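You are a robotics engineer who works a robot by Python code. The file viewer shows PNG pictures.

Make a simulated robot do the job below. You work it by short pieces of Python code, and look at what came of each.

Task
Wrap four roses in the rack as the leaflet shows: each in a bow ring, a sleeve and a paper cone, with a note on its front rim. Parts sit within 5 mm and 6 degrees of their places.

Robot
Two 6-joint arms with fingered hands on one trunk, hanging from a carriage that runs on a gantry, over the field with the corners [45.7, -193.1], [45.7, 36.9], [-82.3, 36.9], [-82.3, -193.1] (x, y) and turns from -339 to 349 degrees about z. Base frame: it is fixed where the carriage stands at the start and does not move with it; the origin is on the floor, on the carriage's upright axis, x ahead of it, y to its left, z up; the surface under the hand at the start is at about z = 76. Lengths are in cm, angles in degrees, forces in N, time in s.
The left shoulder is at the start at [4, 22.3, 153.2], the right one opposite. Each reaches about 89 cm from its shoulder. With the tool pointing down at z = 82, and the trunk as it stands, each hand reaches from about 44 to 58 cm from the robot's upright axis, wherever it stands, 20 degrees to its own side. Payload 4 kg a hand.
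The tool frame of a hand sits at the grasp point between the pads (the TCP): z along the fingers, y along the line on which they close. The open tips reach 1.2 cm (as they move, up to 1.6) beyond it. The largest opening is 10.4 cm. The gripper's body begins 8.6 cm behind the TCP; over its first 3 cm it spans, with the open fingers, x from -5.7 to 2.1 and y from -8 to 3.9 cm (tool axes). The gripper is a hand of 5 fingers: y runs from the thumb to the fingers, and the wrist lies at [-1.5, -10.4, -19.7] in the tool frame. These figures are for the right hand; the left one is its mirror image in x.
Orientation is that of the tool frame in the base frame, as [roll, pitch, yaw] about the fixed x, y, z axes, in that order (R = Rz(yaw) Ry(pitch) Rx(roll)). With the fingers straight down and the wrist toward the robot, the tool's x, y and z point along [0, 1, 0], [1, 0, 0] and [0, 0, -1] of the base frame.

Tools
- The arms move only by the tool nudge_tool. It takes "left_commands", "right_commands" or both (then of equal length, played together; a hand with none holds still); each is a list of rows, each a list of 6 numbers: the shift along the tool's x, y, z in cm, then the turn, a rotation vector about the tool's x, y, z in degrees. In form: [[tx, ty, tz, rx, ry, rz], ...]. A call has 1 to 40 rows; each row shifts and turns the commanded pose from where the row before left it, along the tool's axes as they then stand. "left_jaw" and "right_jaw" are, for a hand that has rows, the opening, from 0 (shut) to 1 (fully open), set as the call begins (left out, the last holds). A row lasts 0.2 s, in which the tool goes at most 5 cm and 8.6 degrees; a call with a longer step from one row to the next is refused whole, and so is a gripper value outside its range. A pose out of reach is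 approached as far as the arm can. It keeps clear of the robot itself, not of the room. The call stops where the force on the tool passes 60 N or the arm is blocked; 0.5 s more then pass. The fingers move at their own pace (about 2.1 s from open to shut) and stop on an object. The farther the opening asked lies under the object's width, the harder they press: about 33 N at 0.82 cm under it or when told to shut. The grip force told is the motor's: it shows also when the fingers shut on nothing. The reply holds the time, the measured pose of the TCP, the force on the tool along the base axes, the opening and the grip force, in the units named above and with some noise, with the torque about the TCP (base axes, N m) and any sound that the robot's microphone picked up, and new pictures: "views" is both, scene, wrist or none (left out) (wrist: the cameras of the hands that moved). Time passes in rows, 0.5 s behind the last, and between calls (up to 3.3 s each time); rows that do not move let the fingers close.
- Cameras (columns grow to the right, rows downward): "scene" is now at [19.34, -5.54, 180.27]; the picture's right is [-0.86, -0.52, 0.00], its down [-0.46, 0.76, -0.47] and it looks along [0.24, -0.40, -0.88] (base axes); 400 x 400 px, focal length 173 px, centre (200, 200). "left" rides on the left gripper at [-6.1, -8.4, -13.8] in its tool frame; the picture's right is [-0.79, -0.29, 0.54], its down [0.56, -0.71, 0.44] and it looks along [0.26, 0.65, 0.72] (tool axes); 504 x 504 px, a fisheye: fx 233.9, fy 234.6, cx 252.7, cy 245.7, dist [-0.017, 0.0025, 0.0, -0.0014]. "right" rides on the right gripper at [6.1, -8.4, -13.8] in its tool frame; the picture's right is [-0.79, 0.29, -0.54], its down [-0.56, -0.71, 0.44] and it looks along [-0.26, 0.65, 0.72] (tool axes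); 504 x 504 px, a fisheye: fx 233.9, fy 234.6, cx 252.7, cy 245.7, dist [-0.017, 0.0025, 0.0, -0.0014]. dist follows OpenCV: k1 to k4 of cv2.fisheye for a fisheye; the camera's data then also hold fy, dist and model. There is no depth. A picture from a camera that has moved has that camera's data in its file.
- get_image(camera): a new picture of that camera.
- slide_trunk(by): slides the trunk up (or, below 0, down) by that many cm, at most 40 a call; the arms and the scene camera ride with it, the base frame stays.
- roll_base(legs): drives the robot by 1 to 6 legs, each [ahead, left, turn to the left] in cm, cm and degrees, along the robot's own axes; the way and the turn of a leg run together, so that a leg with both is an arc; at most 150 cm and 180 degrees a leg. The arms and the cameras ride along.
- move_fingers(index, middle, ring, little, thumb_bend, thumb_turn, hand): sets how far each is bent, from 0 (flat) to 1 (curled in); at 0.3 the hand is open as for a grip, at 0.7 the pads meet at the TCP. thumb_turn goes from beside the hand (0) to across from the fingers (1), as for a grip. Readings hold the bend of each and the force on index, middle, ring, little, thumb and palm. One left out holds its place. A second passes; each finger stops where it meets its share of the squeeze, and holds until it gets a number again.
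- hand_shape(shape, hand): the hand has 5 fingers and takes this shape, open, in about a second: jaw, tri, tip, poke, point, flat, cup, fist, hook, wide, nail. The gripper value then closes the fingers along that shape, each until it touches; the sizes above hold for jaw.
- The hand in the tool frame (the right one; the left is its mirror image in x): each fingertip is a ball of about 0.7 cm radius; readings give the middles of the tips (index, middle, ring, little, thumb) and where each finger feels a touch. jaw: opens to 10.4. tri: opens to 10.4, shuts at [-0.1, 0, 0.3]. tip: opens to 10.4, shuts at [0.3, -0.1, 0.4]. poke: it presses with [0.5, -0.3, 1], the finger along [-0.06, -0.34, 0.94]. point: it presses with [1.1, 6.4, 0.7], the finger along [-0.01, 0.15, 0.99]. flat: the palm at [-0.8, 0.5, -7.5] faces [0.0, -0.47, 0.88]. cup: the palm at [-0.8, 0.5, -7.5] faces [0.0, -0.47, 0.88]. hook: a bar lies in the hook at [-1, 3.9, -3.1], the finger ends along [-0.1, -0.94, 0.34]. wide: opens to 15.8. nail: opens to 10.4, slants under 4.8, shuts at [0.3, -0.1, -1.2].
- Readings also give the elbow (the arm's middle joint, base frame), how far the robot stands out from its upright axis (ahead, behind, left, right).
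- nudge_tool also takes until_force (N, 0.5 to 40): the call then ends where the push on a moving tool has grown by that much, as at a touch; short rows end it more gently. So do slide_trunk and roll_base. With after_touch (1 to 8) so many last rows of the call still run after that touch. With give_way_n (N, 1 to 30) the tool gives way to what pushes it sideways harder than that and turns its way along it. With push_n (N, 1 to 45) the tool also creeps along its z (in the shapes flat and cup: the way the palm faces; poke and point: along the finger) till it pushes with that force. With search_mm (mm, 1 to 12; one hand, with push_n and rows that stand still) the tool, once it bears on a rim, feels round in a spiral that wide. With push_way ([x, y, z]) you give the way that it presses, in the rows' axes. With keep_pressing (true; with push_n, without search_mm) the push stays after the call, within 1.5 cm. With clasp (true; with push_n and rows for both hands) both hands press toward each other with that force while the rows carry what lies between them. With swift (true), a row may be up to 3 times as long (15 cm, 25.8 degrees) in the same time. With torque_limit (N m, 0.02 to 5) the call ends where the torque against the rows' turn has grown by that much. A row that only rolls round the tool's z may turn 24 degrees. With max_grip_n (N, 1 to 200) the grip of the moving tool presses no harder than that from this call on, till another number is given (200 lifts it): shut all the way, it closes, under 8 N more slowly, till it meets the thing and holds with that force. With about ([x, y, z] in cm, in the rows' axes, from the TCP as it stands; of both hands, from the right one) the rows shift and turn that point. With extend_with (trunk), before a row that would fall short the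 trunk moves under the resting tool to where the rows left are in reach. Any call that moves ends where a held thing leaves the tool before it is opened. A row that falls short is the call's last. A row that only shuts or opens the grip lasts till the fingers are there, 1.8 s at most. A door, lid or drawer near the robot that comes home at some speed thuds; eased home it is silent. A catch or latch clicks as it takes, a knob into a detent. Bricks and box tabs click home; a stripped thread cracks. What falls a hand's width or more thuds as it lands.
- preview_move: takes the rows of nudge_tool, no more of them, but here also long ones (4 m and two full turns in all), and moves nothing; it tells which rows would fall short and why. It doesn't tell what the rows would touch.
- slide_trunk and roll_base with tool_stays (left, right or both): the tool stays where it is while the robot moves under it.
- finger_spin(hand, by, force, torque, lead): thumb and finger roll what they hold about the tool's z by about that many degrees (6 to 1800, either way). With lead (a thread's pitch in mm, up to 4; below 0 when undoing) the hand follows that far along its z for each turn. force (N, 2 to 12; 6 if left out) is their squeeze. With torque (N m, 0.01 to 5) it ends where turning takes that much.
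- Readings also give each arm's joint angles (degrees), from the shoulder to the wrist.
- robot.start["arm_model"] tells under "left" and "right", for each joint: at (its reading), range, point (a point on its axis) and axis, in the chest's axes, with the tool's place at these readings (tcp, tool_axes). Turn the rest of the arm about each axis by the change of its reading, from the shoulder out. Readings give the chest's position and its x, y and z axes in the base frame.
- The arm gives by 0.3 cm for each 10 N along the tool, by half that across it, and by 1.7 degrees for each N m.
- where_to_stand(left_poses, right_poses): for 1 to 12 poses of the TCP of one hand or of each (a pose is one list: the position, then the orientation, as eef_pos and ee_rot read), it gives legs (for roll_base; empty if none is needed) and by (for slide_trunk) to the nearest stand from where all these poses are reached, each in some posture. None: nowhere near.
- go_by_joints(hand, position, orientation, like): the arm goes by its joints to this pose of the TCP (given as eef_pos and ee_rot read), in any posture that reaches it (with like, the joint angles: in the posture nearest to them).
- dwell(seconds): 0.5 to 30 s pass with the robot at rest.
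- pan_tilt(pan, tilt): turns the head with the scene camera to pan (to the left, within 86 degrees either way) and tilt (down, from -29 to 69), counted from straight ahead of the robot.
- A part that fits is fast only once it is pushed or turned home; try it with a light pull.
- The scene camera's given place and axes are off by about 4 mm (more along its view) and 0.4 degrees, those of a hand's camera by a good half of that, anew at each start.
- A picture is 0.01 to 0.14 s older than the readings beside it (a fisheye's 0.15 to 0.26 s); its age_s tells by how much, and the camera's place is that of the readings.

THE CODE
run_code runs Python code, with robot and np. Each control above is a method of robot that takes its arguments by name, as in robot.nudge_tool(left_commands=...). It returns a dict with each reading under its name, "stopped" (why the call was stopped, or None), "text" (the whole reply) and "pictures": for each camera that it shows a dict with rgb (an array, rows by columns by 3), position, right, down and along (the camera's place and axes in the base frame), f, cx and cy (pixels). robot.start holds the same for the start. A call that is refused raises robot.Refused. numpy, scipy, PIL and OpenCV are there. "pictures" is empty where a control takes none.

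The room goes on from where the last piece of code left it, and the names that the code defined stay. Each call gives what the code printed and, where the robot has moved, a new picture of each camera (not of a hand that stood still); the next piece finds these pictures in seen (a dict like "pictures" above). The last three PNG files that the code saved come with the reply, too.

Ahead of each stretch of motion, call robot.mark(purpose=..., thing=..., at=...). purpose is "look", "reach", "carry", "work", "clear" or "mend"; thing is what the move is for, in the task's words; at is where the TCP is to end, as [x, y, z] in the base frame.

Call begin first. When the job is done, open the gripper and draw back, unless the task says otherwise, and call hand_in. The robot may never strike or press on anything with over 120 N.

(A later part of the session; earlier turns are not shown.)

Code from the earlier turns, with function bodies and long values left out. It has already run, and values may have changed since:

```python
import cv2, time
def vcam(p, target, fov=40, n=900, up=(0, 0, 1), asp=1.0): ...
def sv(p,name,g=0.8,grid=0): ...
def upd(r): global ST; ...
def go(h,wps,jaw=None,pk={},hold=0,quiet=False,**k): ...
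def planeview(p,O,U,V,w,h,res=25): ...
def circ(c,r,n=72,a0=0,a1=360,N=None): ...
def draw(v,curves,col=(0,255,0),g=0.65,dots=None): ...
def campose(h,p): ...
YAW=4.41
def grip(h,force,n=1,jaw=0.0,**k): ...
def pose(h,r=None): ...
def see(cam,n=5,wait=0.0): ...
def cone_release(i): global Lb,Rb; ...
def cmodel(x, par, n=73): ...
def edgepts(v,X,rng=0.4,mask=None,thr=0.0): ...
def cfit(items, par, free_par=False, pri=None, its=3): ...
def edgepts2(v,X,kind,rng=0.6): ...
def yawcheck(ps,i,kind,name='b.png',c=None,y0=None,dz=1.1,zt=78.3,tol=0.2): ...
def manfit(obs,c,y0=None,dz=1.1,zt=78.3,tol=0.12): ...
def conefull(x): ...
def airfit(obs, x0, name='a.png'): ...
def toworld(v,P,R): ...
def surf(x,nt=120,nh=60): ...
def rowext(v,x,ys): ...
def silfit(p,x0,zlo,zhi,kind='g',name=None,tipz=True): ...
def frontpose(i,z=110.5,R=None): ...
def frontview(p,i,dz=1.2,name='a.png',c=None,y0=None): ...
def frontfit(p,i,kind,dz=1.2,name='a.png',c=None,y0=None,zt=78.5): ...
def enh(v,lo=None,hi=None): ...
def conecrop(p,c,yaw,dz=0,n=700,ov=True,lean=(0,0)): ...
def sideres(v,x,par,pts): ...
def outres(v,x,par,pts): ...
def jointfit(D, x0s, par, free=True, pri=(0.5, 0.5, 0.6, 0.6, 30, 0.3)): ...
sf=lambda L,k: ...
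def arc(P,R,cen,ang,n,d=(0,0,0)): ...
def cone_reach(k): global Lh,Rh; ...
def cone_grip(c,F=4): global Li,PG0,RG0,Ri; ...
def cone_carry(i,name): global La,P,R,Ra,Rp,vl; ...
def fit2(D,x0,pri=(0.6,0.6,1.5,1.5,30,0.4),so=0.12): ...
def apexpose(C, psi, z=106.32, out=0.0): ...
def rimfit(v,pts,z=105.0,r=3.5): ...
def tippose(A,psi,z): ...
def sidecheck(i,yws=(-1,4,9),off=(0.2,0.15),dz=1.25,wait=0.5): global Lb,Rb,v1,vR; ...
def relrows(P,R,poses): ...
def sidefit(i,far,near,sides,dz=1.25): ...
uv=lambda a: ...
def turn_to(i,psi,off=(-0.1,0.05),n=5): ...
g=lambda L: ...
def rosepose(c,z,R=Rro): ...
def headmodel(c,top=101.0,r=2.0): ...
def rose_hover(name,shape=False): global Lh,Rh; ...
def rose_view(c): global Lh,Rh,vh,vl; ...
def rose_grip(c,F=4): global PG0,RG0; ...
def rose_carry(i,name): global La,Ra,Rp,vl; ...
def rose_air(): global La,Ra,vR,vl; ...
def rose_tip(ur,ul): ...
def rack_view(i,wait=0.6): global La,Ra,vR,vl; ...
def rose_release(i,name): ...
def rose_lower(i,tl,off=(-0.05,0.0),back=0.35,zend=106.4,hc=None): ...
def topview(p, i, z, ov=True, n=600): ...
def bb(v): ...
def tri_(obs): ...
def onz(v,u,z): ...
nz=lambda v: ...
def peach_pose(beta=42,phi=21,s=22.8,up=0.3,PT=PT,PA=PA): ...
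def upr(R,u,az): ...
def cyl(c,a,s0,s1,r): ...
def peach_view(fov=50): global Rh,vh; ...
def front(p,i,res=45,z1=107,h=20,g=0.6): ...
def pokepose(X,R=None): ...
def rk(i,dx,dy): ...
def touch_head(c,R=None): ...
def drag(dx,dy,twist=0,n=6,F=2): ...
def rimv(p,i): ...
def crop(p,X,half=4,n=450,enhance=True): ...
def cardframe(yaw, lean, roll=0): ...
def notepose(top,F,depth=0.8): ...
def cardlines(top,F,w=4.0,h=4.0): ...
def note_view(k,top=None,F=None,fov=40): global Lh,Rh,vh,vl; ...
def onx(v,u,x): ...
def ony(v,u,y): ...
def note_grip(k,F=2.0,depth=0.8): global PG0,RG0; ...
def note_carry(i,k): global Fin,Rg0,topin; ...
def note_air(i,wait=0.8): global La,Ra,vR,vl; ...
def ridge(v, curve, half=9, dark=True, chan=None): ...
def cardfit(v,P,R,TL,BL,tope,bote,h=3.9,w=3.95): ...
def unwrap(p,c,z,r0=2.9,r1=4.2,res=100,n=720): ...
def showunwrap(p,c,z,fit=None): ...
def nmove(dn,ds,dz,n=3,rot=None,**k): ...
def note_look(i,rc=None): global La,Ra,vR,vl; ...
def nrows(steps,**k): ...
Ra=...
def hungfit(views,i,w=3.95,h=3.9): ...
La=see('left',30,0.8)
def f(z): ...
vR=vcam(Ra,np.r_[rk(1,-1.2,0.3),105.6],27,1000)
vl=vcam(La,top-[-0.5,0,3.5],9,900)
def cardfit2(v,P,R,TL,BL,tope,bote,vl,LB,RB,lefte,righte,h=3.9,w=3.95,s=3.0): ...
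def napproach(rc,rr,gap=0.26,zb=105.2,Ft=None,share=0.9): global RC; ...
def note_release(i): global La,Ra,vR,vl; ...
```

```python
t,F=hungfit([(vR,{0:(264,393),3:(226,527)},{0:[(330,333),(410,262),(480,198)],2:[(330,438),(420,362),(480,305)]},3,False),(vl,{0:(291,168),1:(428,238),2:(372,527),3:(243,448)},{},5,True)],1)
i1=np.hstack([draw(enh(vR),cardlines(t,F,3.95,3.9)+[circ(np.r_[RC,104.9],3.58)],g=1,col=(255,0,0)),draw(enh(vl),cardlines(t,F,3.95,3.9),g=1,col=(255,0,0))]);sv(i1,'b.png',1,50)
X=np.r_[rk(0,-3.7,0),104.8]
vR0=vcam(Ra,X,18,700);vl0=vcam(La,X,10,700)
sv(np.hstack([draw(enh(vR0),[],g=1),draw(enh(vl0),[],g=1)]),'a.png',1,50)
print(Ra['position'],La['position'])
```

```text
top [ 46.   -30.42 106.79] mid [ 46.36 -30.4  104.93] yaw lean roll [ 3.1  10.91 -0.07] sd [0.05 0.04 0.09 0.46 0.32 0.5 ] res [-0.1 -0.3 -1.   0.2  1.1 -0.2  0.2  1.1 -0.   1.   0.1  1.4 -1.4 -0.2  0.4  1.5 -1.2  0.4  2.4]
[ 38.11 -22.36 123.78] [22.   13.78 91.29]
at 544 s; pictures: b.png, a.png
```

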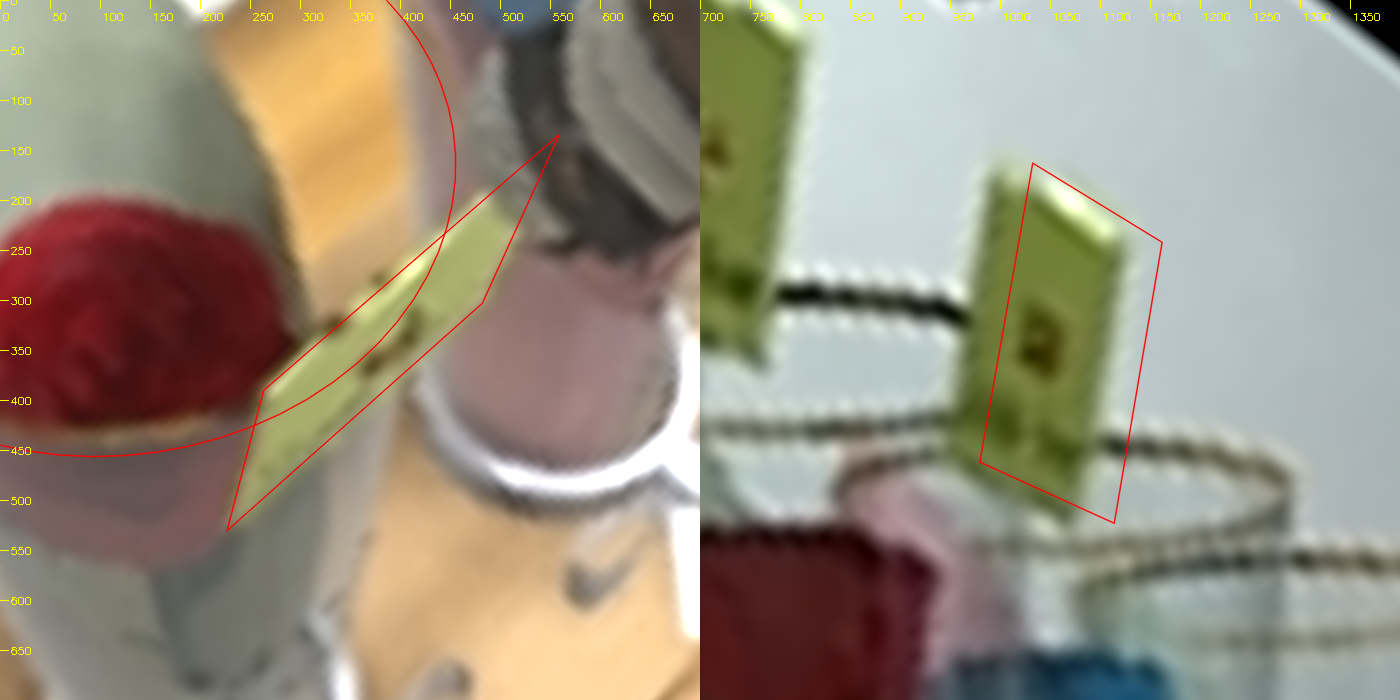

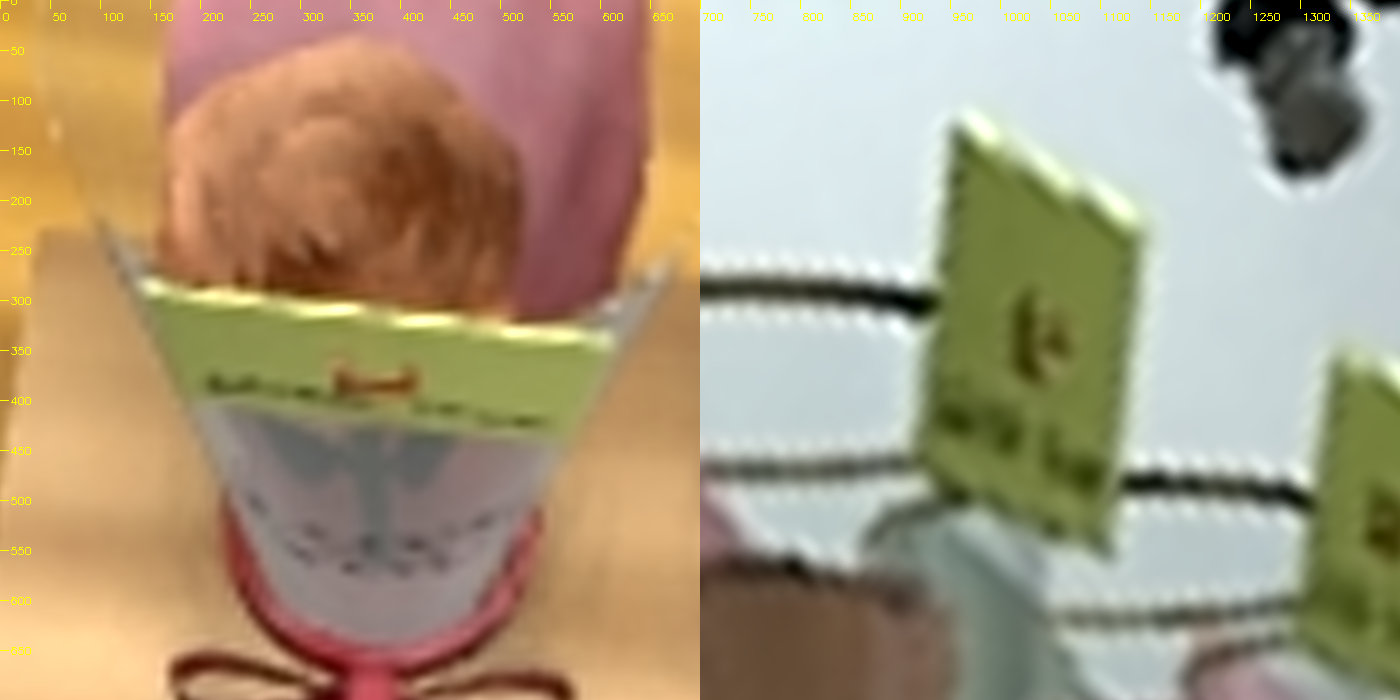

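```python
t0_,F0_=hungfit([(vR0,{0:(135,281),1:(617,333),2:(560,446),3:(195,402)},{},3,False),(vl0,{0:(252,118),1:(446,220),2:(408,560),3:(216,465)},{},5,True)],0)
ims=[]
for j in (0,1):
    im=topview(Ra,j,104.9,ov=False,n=700);im=np.clip((im-im.mean())*1.5+128,0,255).astype(np.uint8).copy()
    cv2.circle(im,(350,350),int(3.58*70),(0,255,0),1);ims.append(im)
sv(np.hstack(ims),'a.png',1,50)
```

```text
top [ 45.49 -21.43 106.78] mid [ 45.7  -21.42 104.89] yaw lean roll [1.79 6.34 0.14] sd [0.04 0.02 0.07 0.39 0.39 0.35] res [-0.2  2.7  0.  -2.2  0.5  3.6 -0.2 -4.3 -0.6  1.2  0.6 -0.4  0.8  1.3 -1.8  1.3  1.1]
at 544 s; pictures: a.png
```

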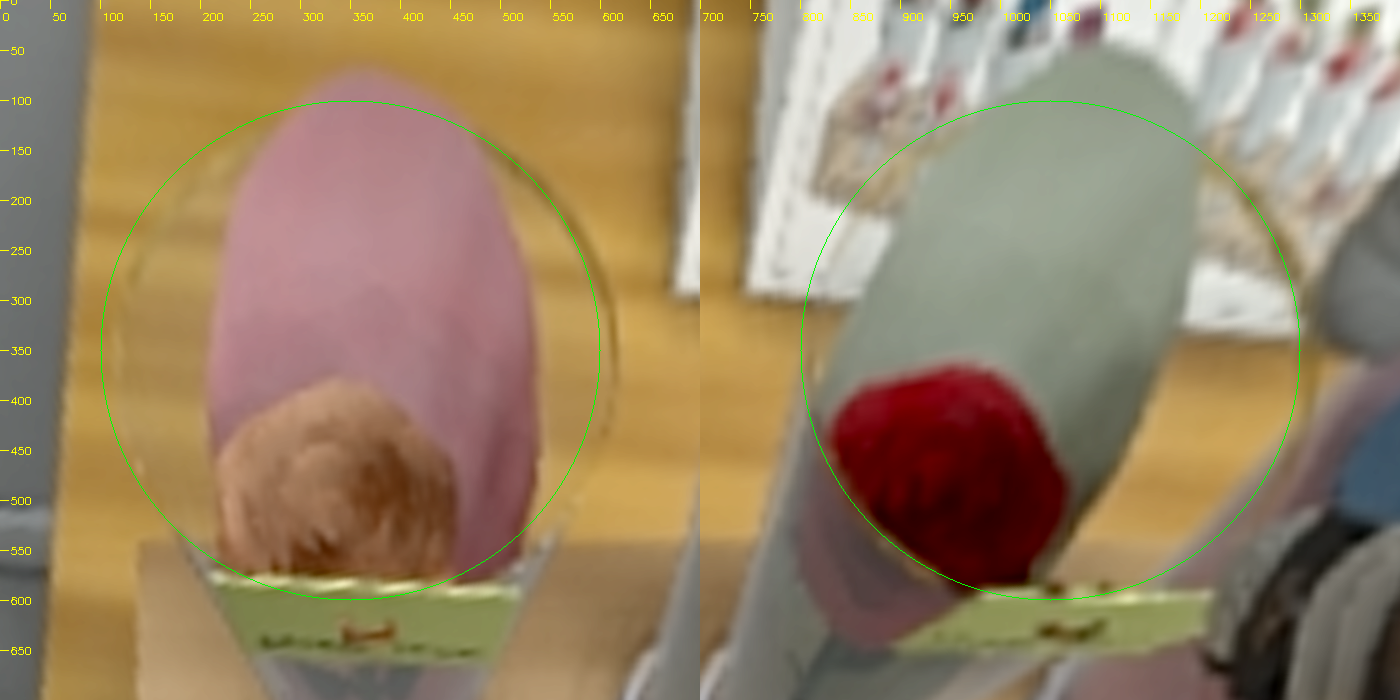

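```python
P,R=pose('right');Pt=np.array([45.95,-30.63,106.3])
robot.mark(purpose='mend',thing='note',at=[46.1,-30.6,106.3])
r=go('right',[(Pt,R)],pk=dict(v=1.2))
r=grip('right',2.0,n=4);print(r['right_fingertips'])
note_look(1,RC)
```

```text
t 545.5 stopped None base [-1.34, -0.15, 0.5] chest [-1.23, -0.17, 143.13]
  right [46.06, -30.68, 106.54] [171.4, -4.1, 68.3] F [-0.3, -0.3, -0.3] T [0.01, -0.02, 0.03] w 1.75 g 0.0 ff [0.0, 0.0, 0.1, 0.1, 0.1, 0.0] q [-0.1, -0.4, 0.0, 123.1, -13.4, -79.0, 20.9]
  off [ 0.09 -0.12  0.2 ] [-0.06 -0.04 -0.02]
t 547.1 stopped None base [-1.34, -0.15, 0.5] chest [-1.23, -0.17, 143.13]
  right [46.06, -30.69, 106.57] [171.3, -4.1, 68.3] F [0.4, -0.6, 1.1] T [0.01, 0.0, 0.02] w 0.02 g 2.1 ff [4.3, 0.1, 0.1, 0.0, 4.2, 0.0] q [-0.1, -0.4, 0.0, 123.1, -13.4, -79.0, 20.9]
   left_mean force [-0.06, -0.09, 0.01]
   right_mean force [0.07, -0.21, 0.43]
   right_touch [[0.31, -0.11, 0.39], None, None, None, [0.23, -0.11, 0.41]]
[[0.65, 0.43, 0.45], [-1.05, -0.22, -4.99], [-2.63, -0.75, -5.74], [-4.27, -0.84, -6.37], [-0.09, -0.76, 0.38]]
card bottom [ 46.43 -30.33 103.13] front of nominal rim [ 46.72 -30.09] [4.3, 0.1, 0.1, 0.0, 4.2, 0.0]
at 547 s; pictures: scene, right, a.png, b.png
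```

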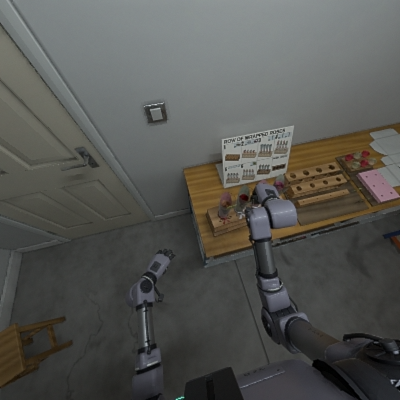

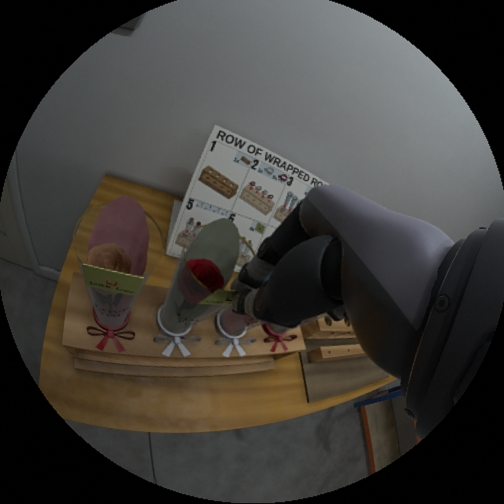

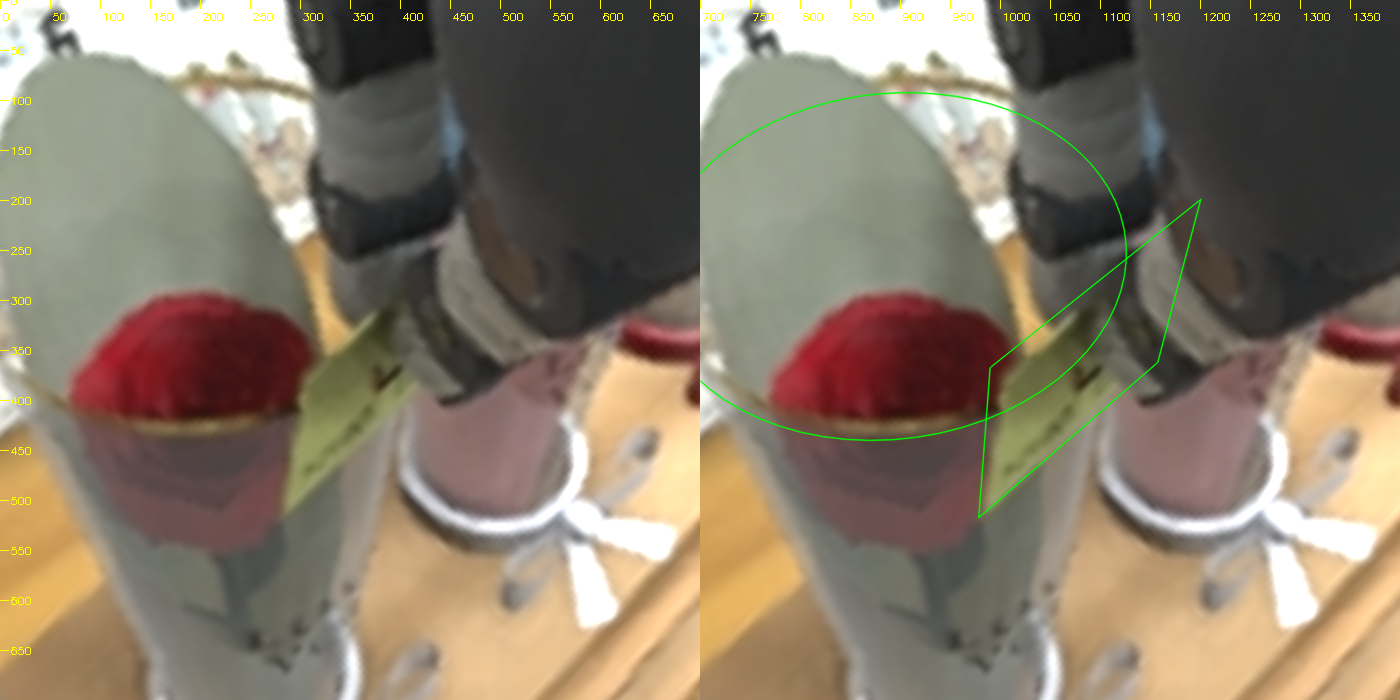

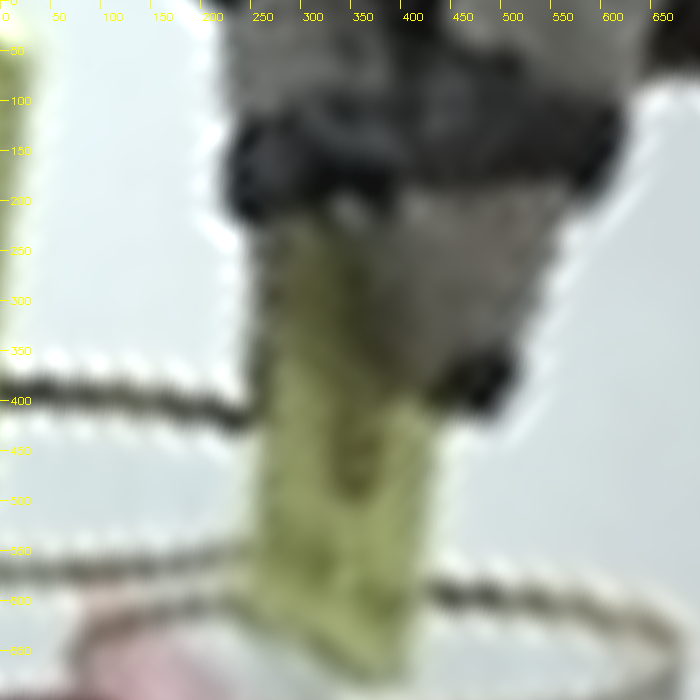

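```python
Lprev=La
r=nrows([(0.07,0,0)]*3)
note_look(1,RC)
X=np.r_[rk(1,-1.5,0),105.2]
sv(np.hstack([draw(enh(vcam(L,X,11,700)),[],g=1) for L in (Lprev,La)]),'b.png',1,50)
```

```text
t 548.0 stopped None base [-1.34, -0.15, 0.5] chest [-1.23, -0.16, 143.13]
  right [46.03, -30.52, 106.5] [171.4, -4.1, 68.3] F [0.1, -0.6, 0.0] T [-0.02, 0.01, -0.01] w 0.02 g 1.8 ff [4.1, 0.0, 0.1, 0.0, 4.2, 0.0] q [0.2, -0.6, 0.0, 122.9, -13.5, -79.1, 20.8]
   right_touch [[0.33, -0.06, 0.42], None, None, None, [0.28, -0.08, 0.49]]
card bottom [ 46.63 -30.06 103.04] front of nominal rim [ 46.72 -30.09] [4.1, 0.0, 0.1, 0.0, 4.2, 0.0]
at 548 s; pictures: scene, a.png, b.png
```

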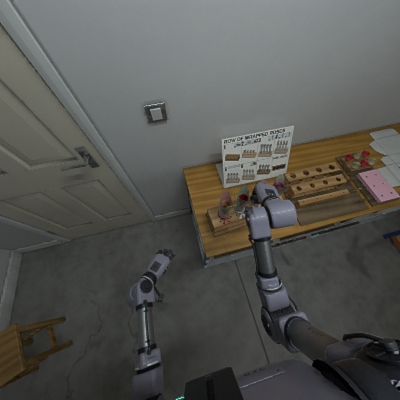

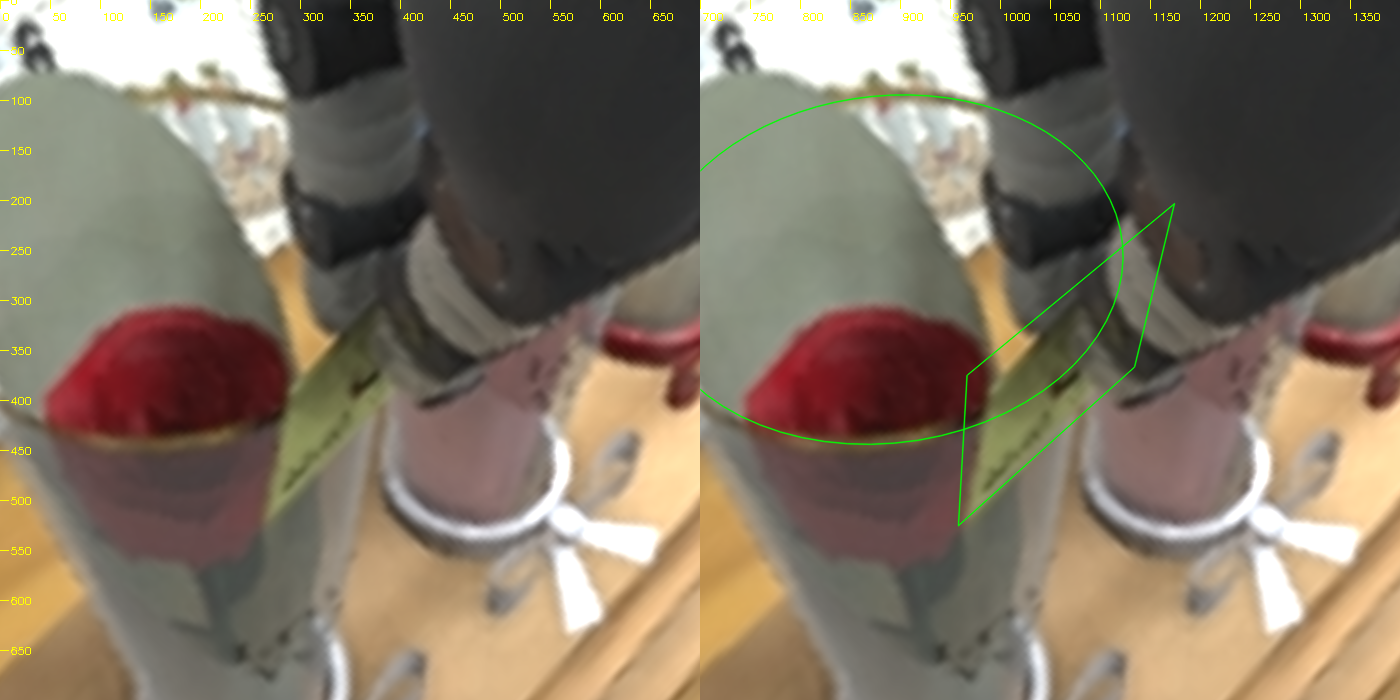

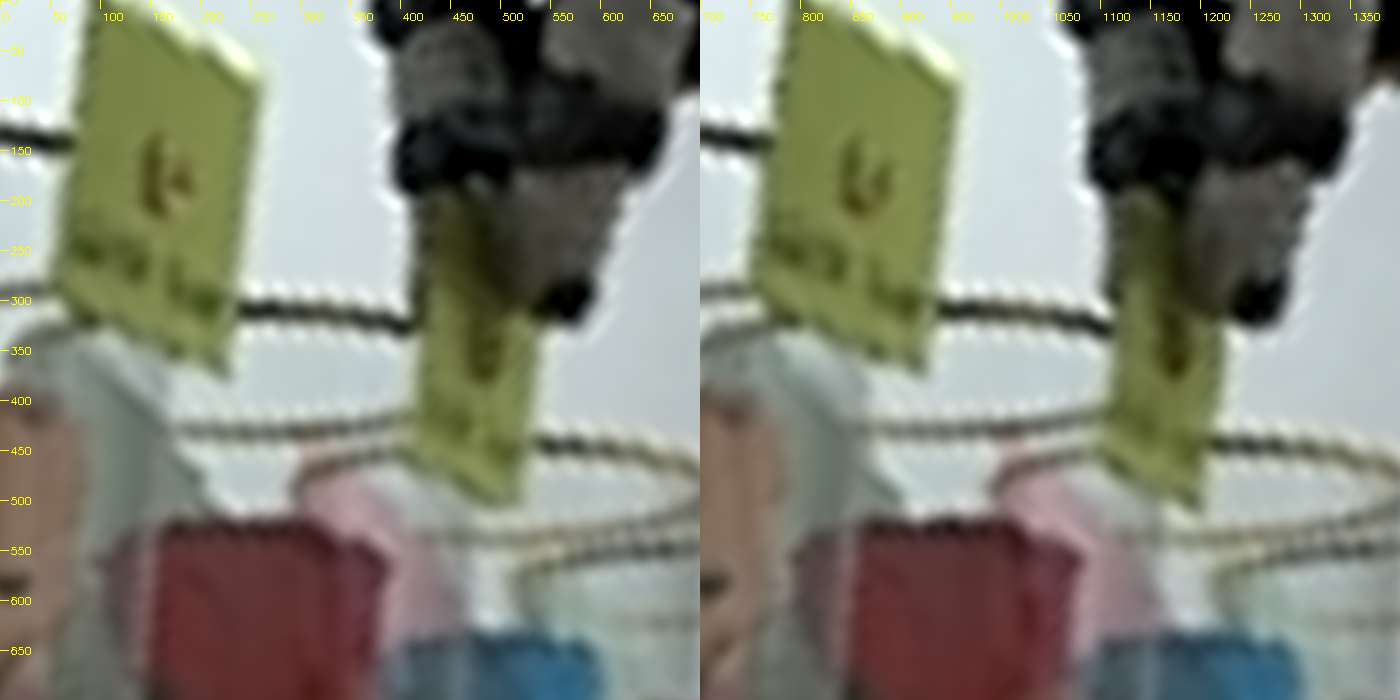

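```python
Ra=see('right',40,0.3);La=see('left',40)
X=np.r_[rk(1,-3.7,0),104.8]
vR=vcam(Ra,X,18,700);vl=vcam(La,X,8,700)
sv(np.hstack([draw(enh(vR),[],g=1),draw(enh(vl),[],g=1)]),'b.png',1,50)
```

```text
at 548 s; pictures: b.png
```

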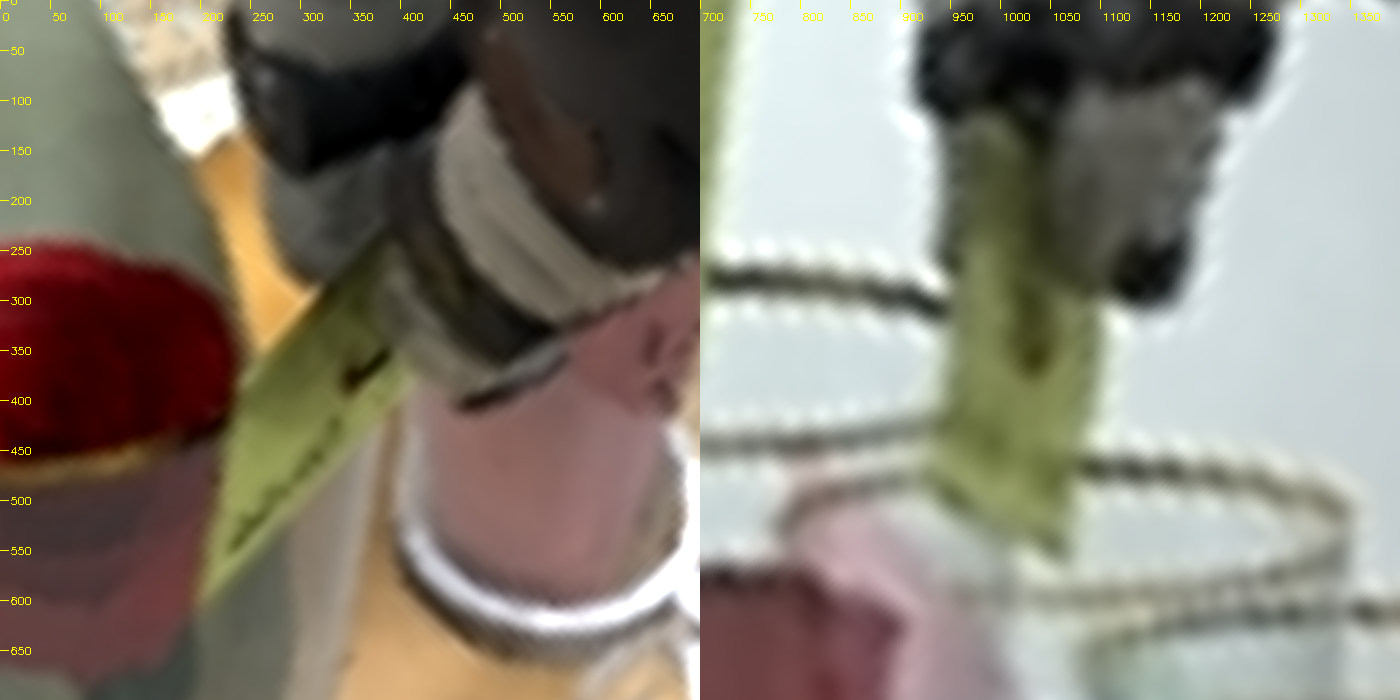

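```python
t,F=hungfit([(vR,{0:(237,380),3:(197,612)},{0:[(310,303),(385,232)],2:[(290,515),(350,450),(415,385)]},3,False),(vl,{2:(366,562),3:(224,484)},{3:[(245,330),(262,150)],1:[(403,320),(384,440)]},6,True)],1)
sv(np.hstack([draw(enh(vR),cardlines(t,F,3.95,3.9)+[circ(np.r_[RC,104.9],3.58)],g=1,col=(255,0,0)),draw(enh(vl),cardlines(t,F,3.95,3.9),g=1,col=(255,0,0))]),'b.png',1,50)
```

```text
top [ 46.12 -30.22 106.78] mid [ 46.42 -30.2  104.91] yaw lean roll [ 7.44  9.17 -0.36] sd [0.06 0.05 0.1  0.49 0.3  0.47] res [-0.2 -1.1 -0.3  0.6 -0.2  0.3 -0.3 -0.2 -0.7  0.   0.8  0.   0.6  0.1  1.   2.7 -0.5 -0.8]
at 548 s; pictures: b.png
```

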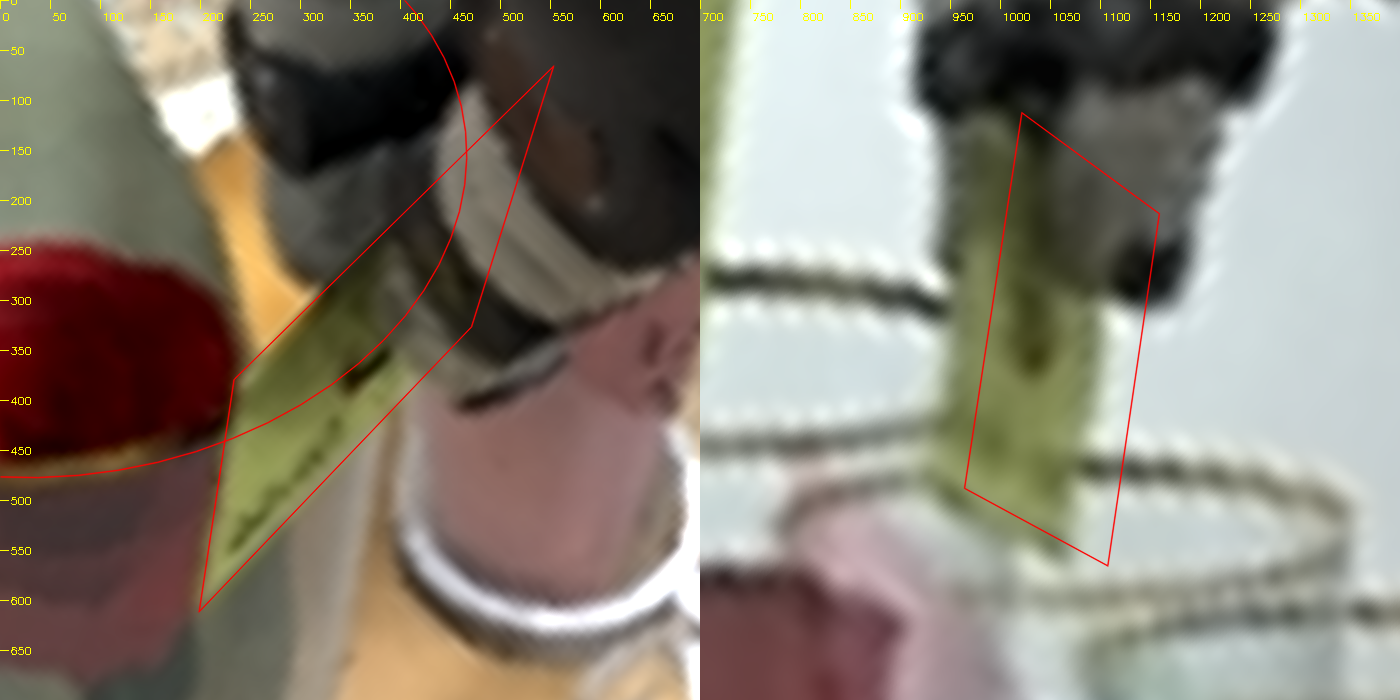

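```python
P,R=campose('right',Ra['raw']);Fin=R.T@F;topin=R.T@(t-P)
Lprev=La
r=nmove(0.09,0,0,3,rot=[0,2.5,-3.0])
Ra=see('right',40,0.7);La=see('left',40)
vR=vcam(Ra,X,18,700);vl=vcam(La,X,8,700)
sv(np.hstack([draw(enh(vR),[],g=1),draw(enh(vl),[],g=1)]),'b.png',1,50)
X2=np.r_[rk(1,-1.5,0),105.2]
sv(np.hstack([draw(enh(vcam(L,X2,11,700)),[],g=1) for L in (Lprev,La)]),'a.png',1,50)
```

```text
t 549.0 stopped None base [-1.34, -0.15, 0.5] chest [-1.22, -0.18, 143.13]
  right [46.33, -30.73, 106.52] [173.5, -2.9, 65.4] F [0.8, 0.1, 2.1] T [-0.03, 0.04, -0.01] w 0.02 g 1.4 ff [4.3, 0.1, 0.0, 0.0, 4.4, 0.0] q [2.5, -2.2, 0.0, 121.2, -16.7, -82.2, 21.3]
   right_touch [[0.3, -0.18, 0.4], None, None, None, [0.2, -0.24, 0.41]]
at 549 s; pictures: scene, b.png, a.png
```

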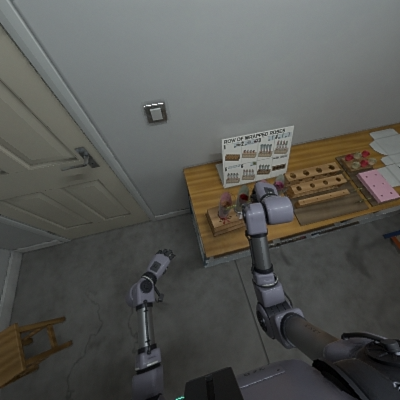

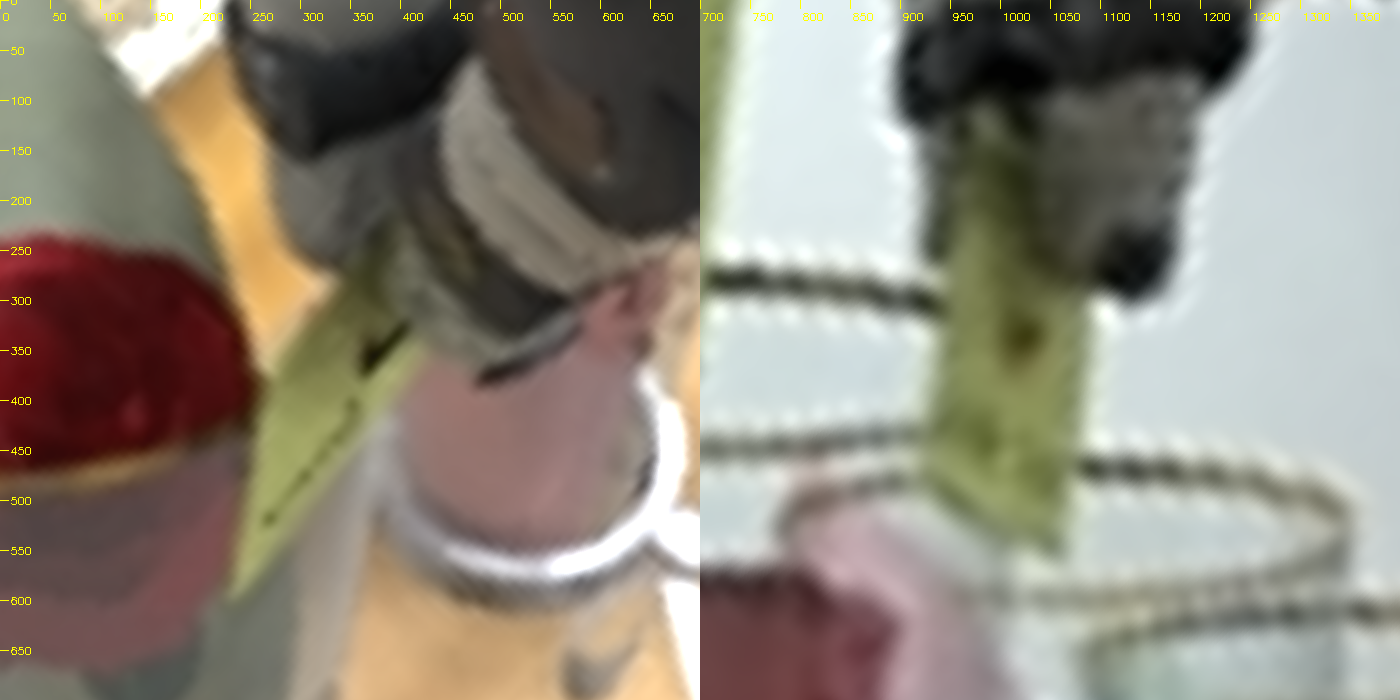

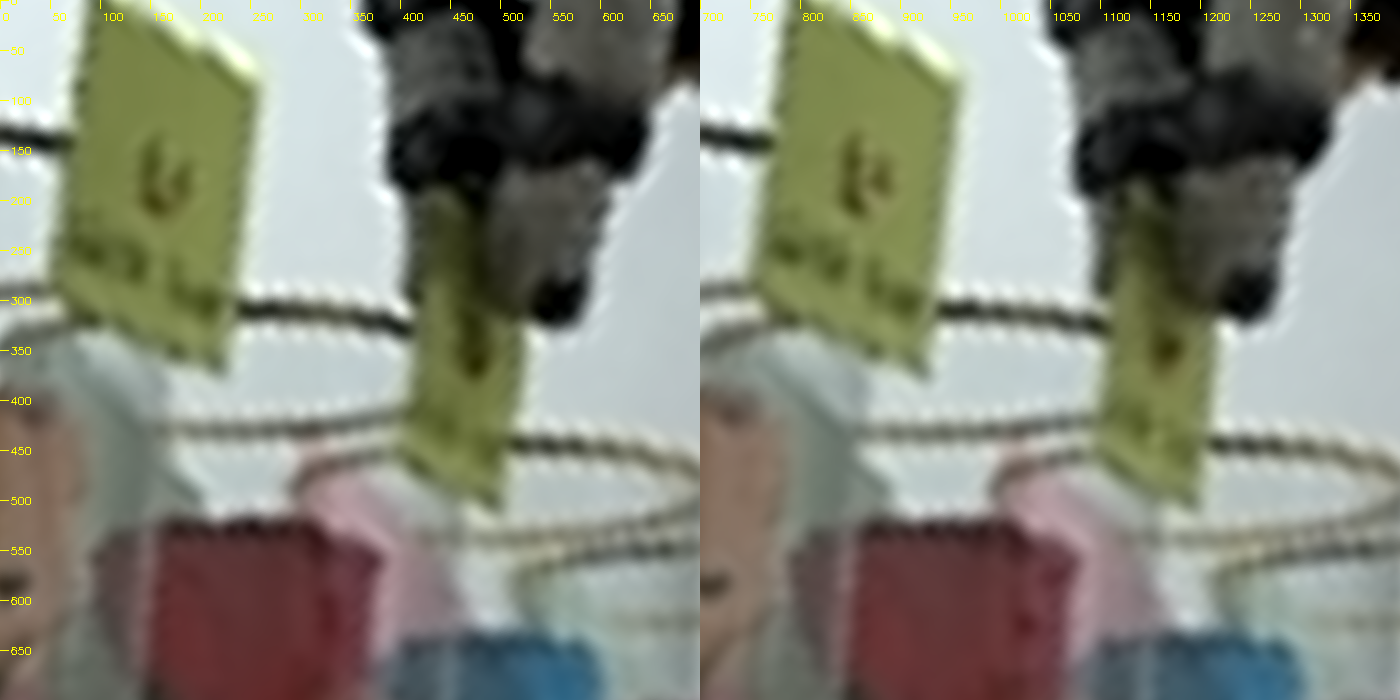

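```python
t,F=hungfit([(vR,{0:(266,377),3:(228,607)},{0:[(330,305),(390,235)],2:[(300,512),(370,420),(430,345)]},3,False),(vl,{2:(362,562),3:(220,480)},{3:[(240,330),(257,170)],1:[(392,310),(378,440)]},6,True)],1)
print(Ra['position'])
im=topview(Ra,1,104.9,ov=False,n=700);im=np.clip((im-im.mean())*1.5+128,0,255).astype(np.uint8).copy();cv2.circle(im,(350,350),int(3.58*70),(0,255,0),1)
im0=topview(Ra,0,104.9,ov=False,n=700);im0=np.clip((im0-im0.mean())*1.5+128,0,255).astype(np.uint8).copy();cv2.circle(im0,(350,350),int(3.58*70),(0,255,0),1)
sv(np.hstack([im0,im]),'a.png',1,50)
sv(np.hstack([draw(enh(vR),cardlines(t,F,3.95,3.9)+[circ(np.r_[RC,104.9],3.58)],g=1,col=(255,0,0)),draw(enh(vl),cardlines(t,F,3.95,3.9),g=1,col=(255,0,0))]),'b.png',1,50)
```

```text
top [ 46.17 -30.4  106.79] mid [ 46.44 -30.37 104.91] yaw lean roll [ 7.73  8.32 -0.32] sd [0.05 0.05 0.1  0.47 0.29 0.48] res [-0.1  0.2  0.7 -0.1 -0.5 -0.6 -1.1 -0.3 -0.8 -0.4  0.8 -0.2  1.   0.5  1.2  2.1 -1.3 -0.8]
[ 39.52 -22.   119.65]
at 549 s; pictures: a.png, b.png
```

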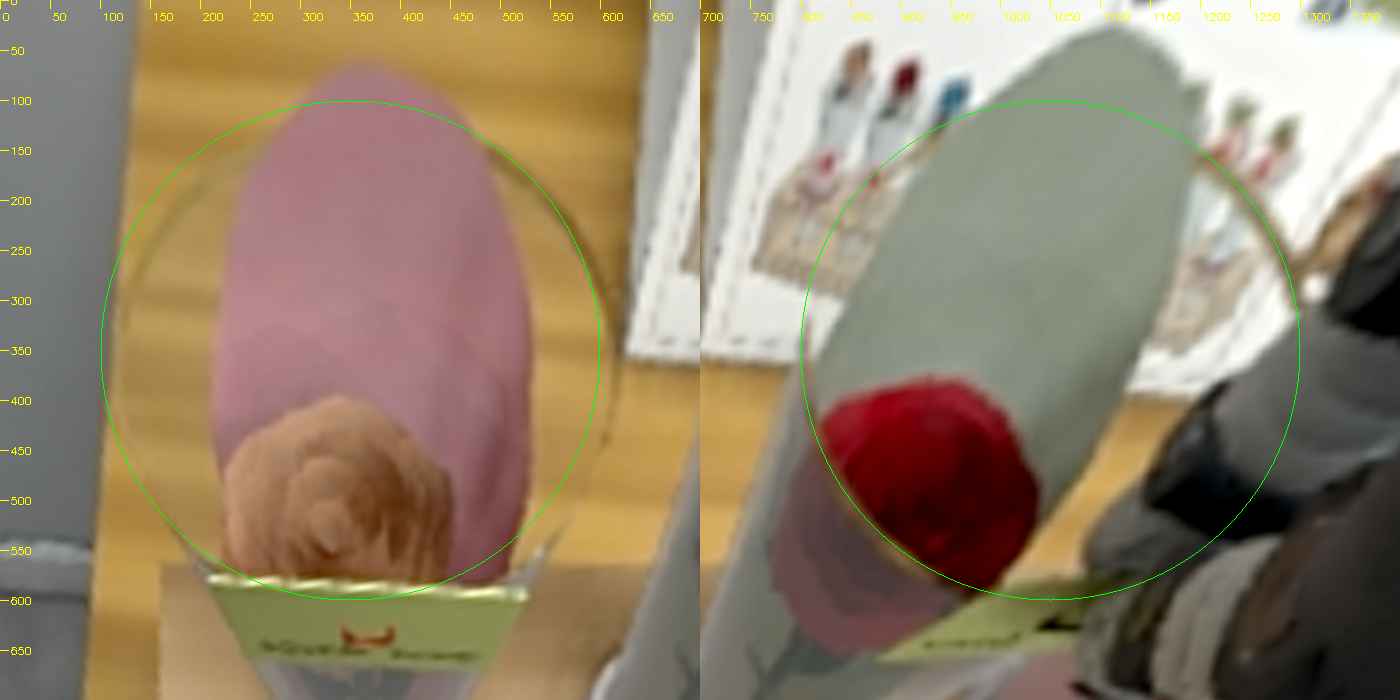

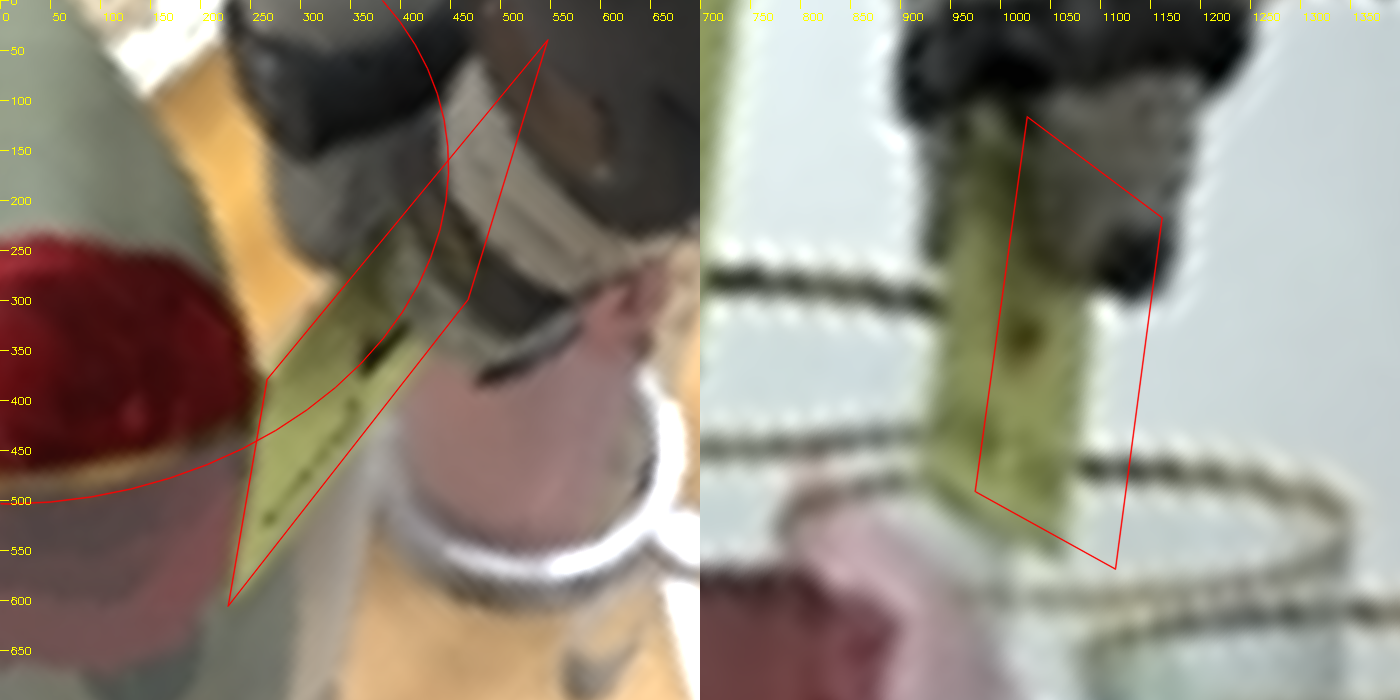

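```python
note_release(1)
```

```text
1.45 [0.0, 0.0, 0.0, 0.1, 0.0, 0.0]
t 552.5 stopped None base [-1.34, -0.15, 0.5] chest [-1.24, -0.17, 143.13]
  right [46.07, -30.71, 111.09] [173.5, -2.9, 65.4] F [-0.1, -0.2, 0.2] T [-0.03, -0.02, 0.02] w 1.45 g 0.2 ff [0.0, 0.1, 0.0, 0.0, 0.0, 0.1] q [7.3, -2.3, 0.0, 125.9, -16.7, -91.3, 18.7]
  off [ 0.05 -0.05  0.12] [ 0.02 -0.02 -0.06]
at 553 s; pictures: scene, right, b.png, a.png
```

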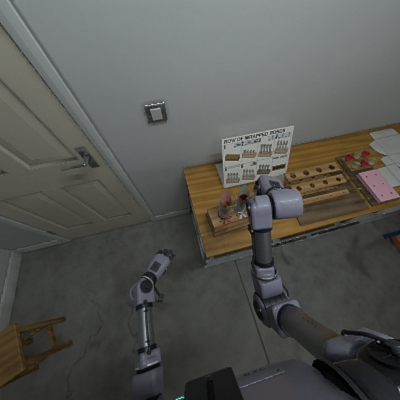

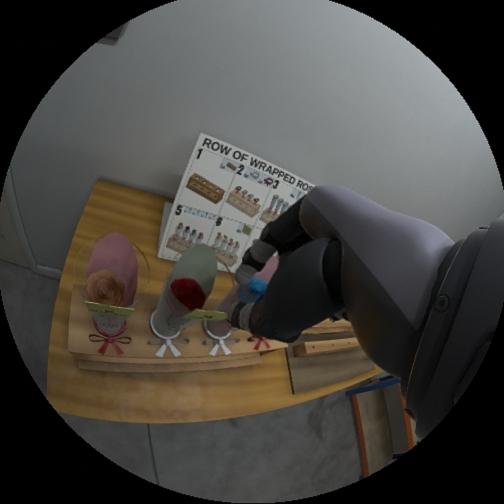

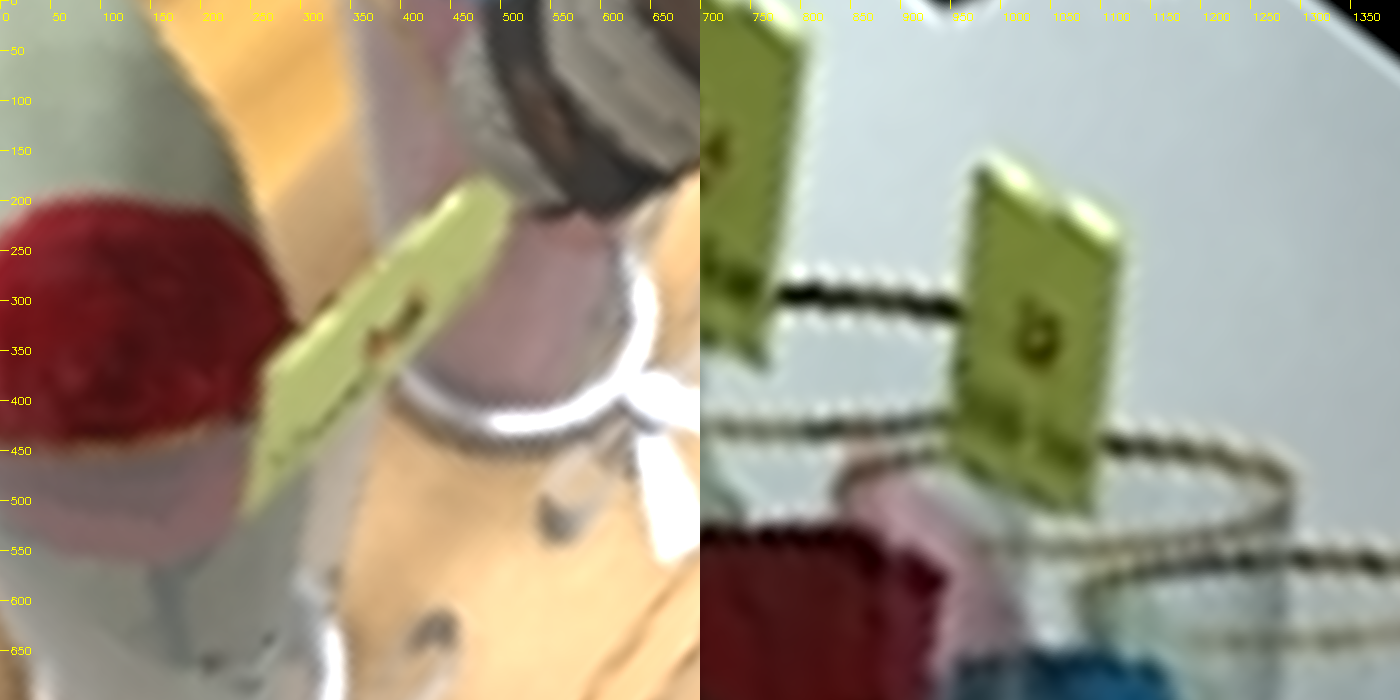

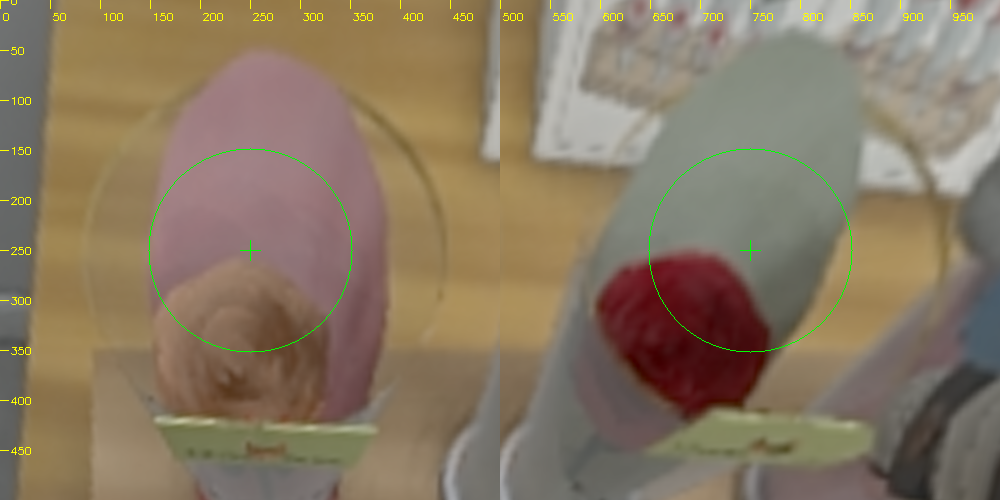

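```python
t,F=hungfit([(vR,{0:(264,371),3:(238,523)},{0:[(330,305),(400,237),(450,191)],2:[(330,437),(420,347),(485,285)]},3,False),(vl,{0:(274,155),1:(425,238),2:(390,522),3:(243,450)},{},5,True)],1)
i1=np.hstack([draw(enh(vR),cardlines(t,F,3.95,3.9)+[circ(np.r_[RC,104.9],3.58)],g=1,col=(255,0,0)),draw(enh(vl),cardlines(t,F,3.95,3.9),g=1,col=(255,0,0))]);sv(i1,'b.png',1,50)
c=np.r_[rk(0,0,0),106.8];U=-np.r_[uv(YAW+90),0];V=-np.r_[uv(YAW),0]
im=planeview(Ra,c-4*U+1.5*V,U,V,17,5,res=80);im=np.clip((im-im.mean())*2+128,0,255).astype(np.uint8).copy()
sv(im,'a.png',1,50)
```

```text
top [ 46.27 -30.57 106.81] mid [ 46.48 -30.52 104.92] yaw lean roll [-0.14  6.5   1.37] sd [0.04 0.04 0.09 0.47 0.33 0.5 ] res [ 0.1 -0.5 -0.7  0.2  0.5  0.1  0.5  0.3  0.4 -0.1  0.2  1.4  0.2 -0.1  0.3  0.9 -0.4  0.6  0.6]
at 553 s; pictures: b.png, a.png
```

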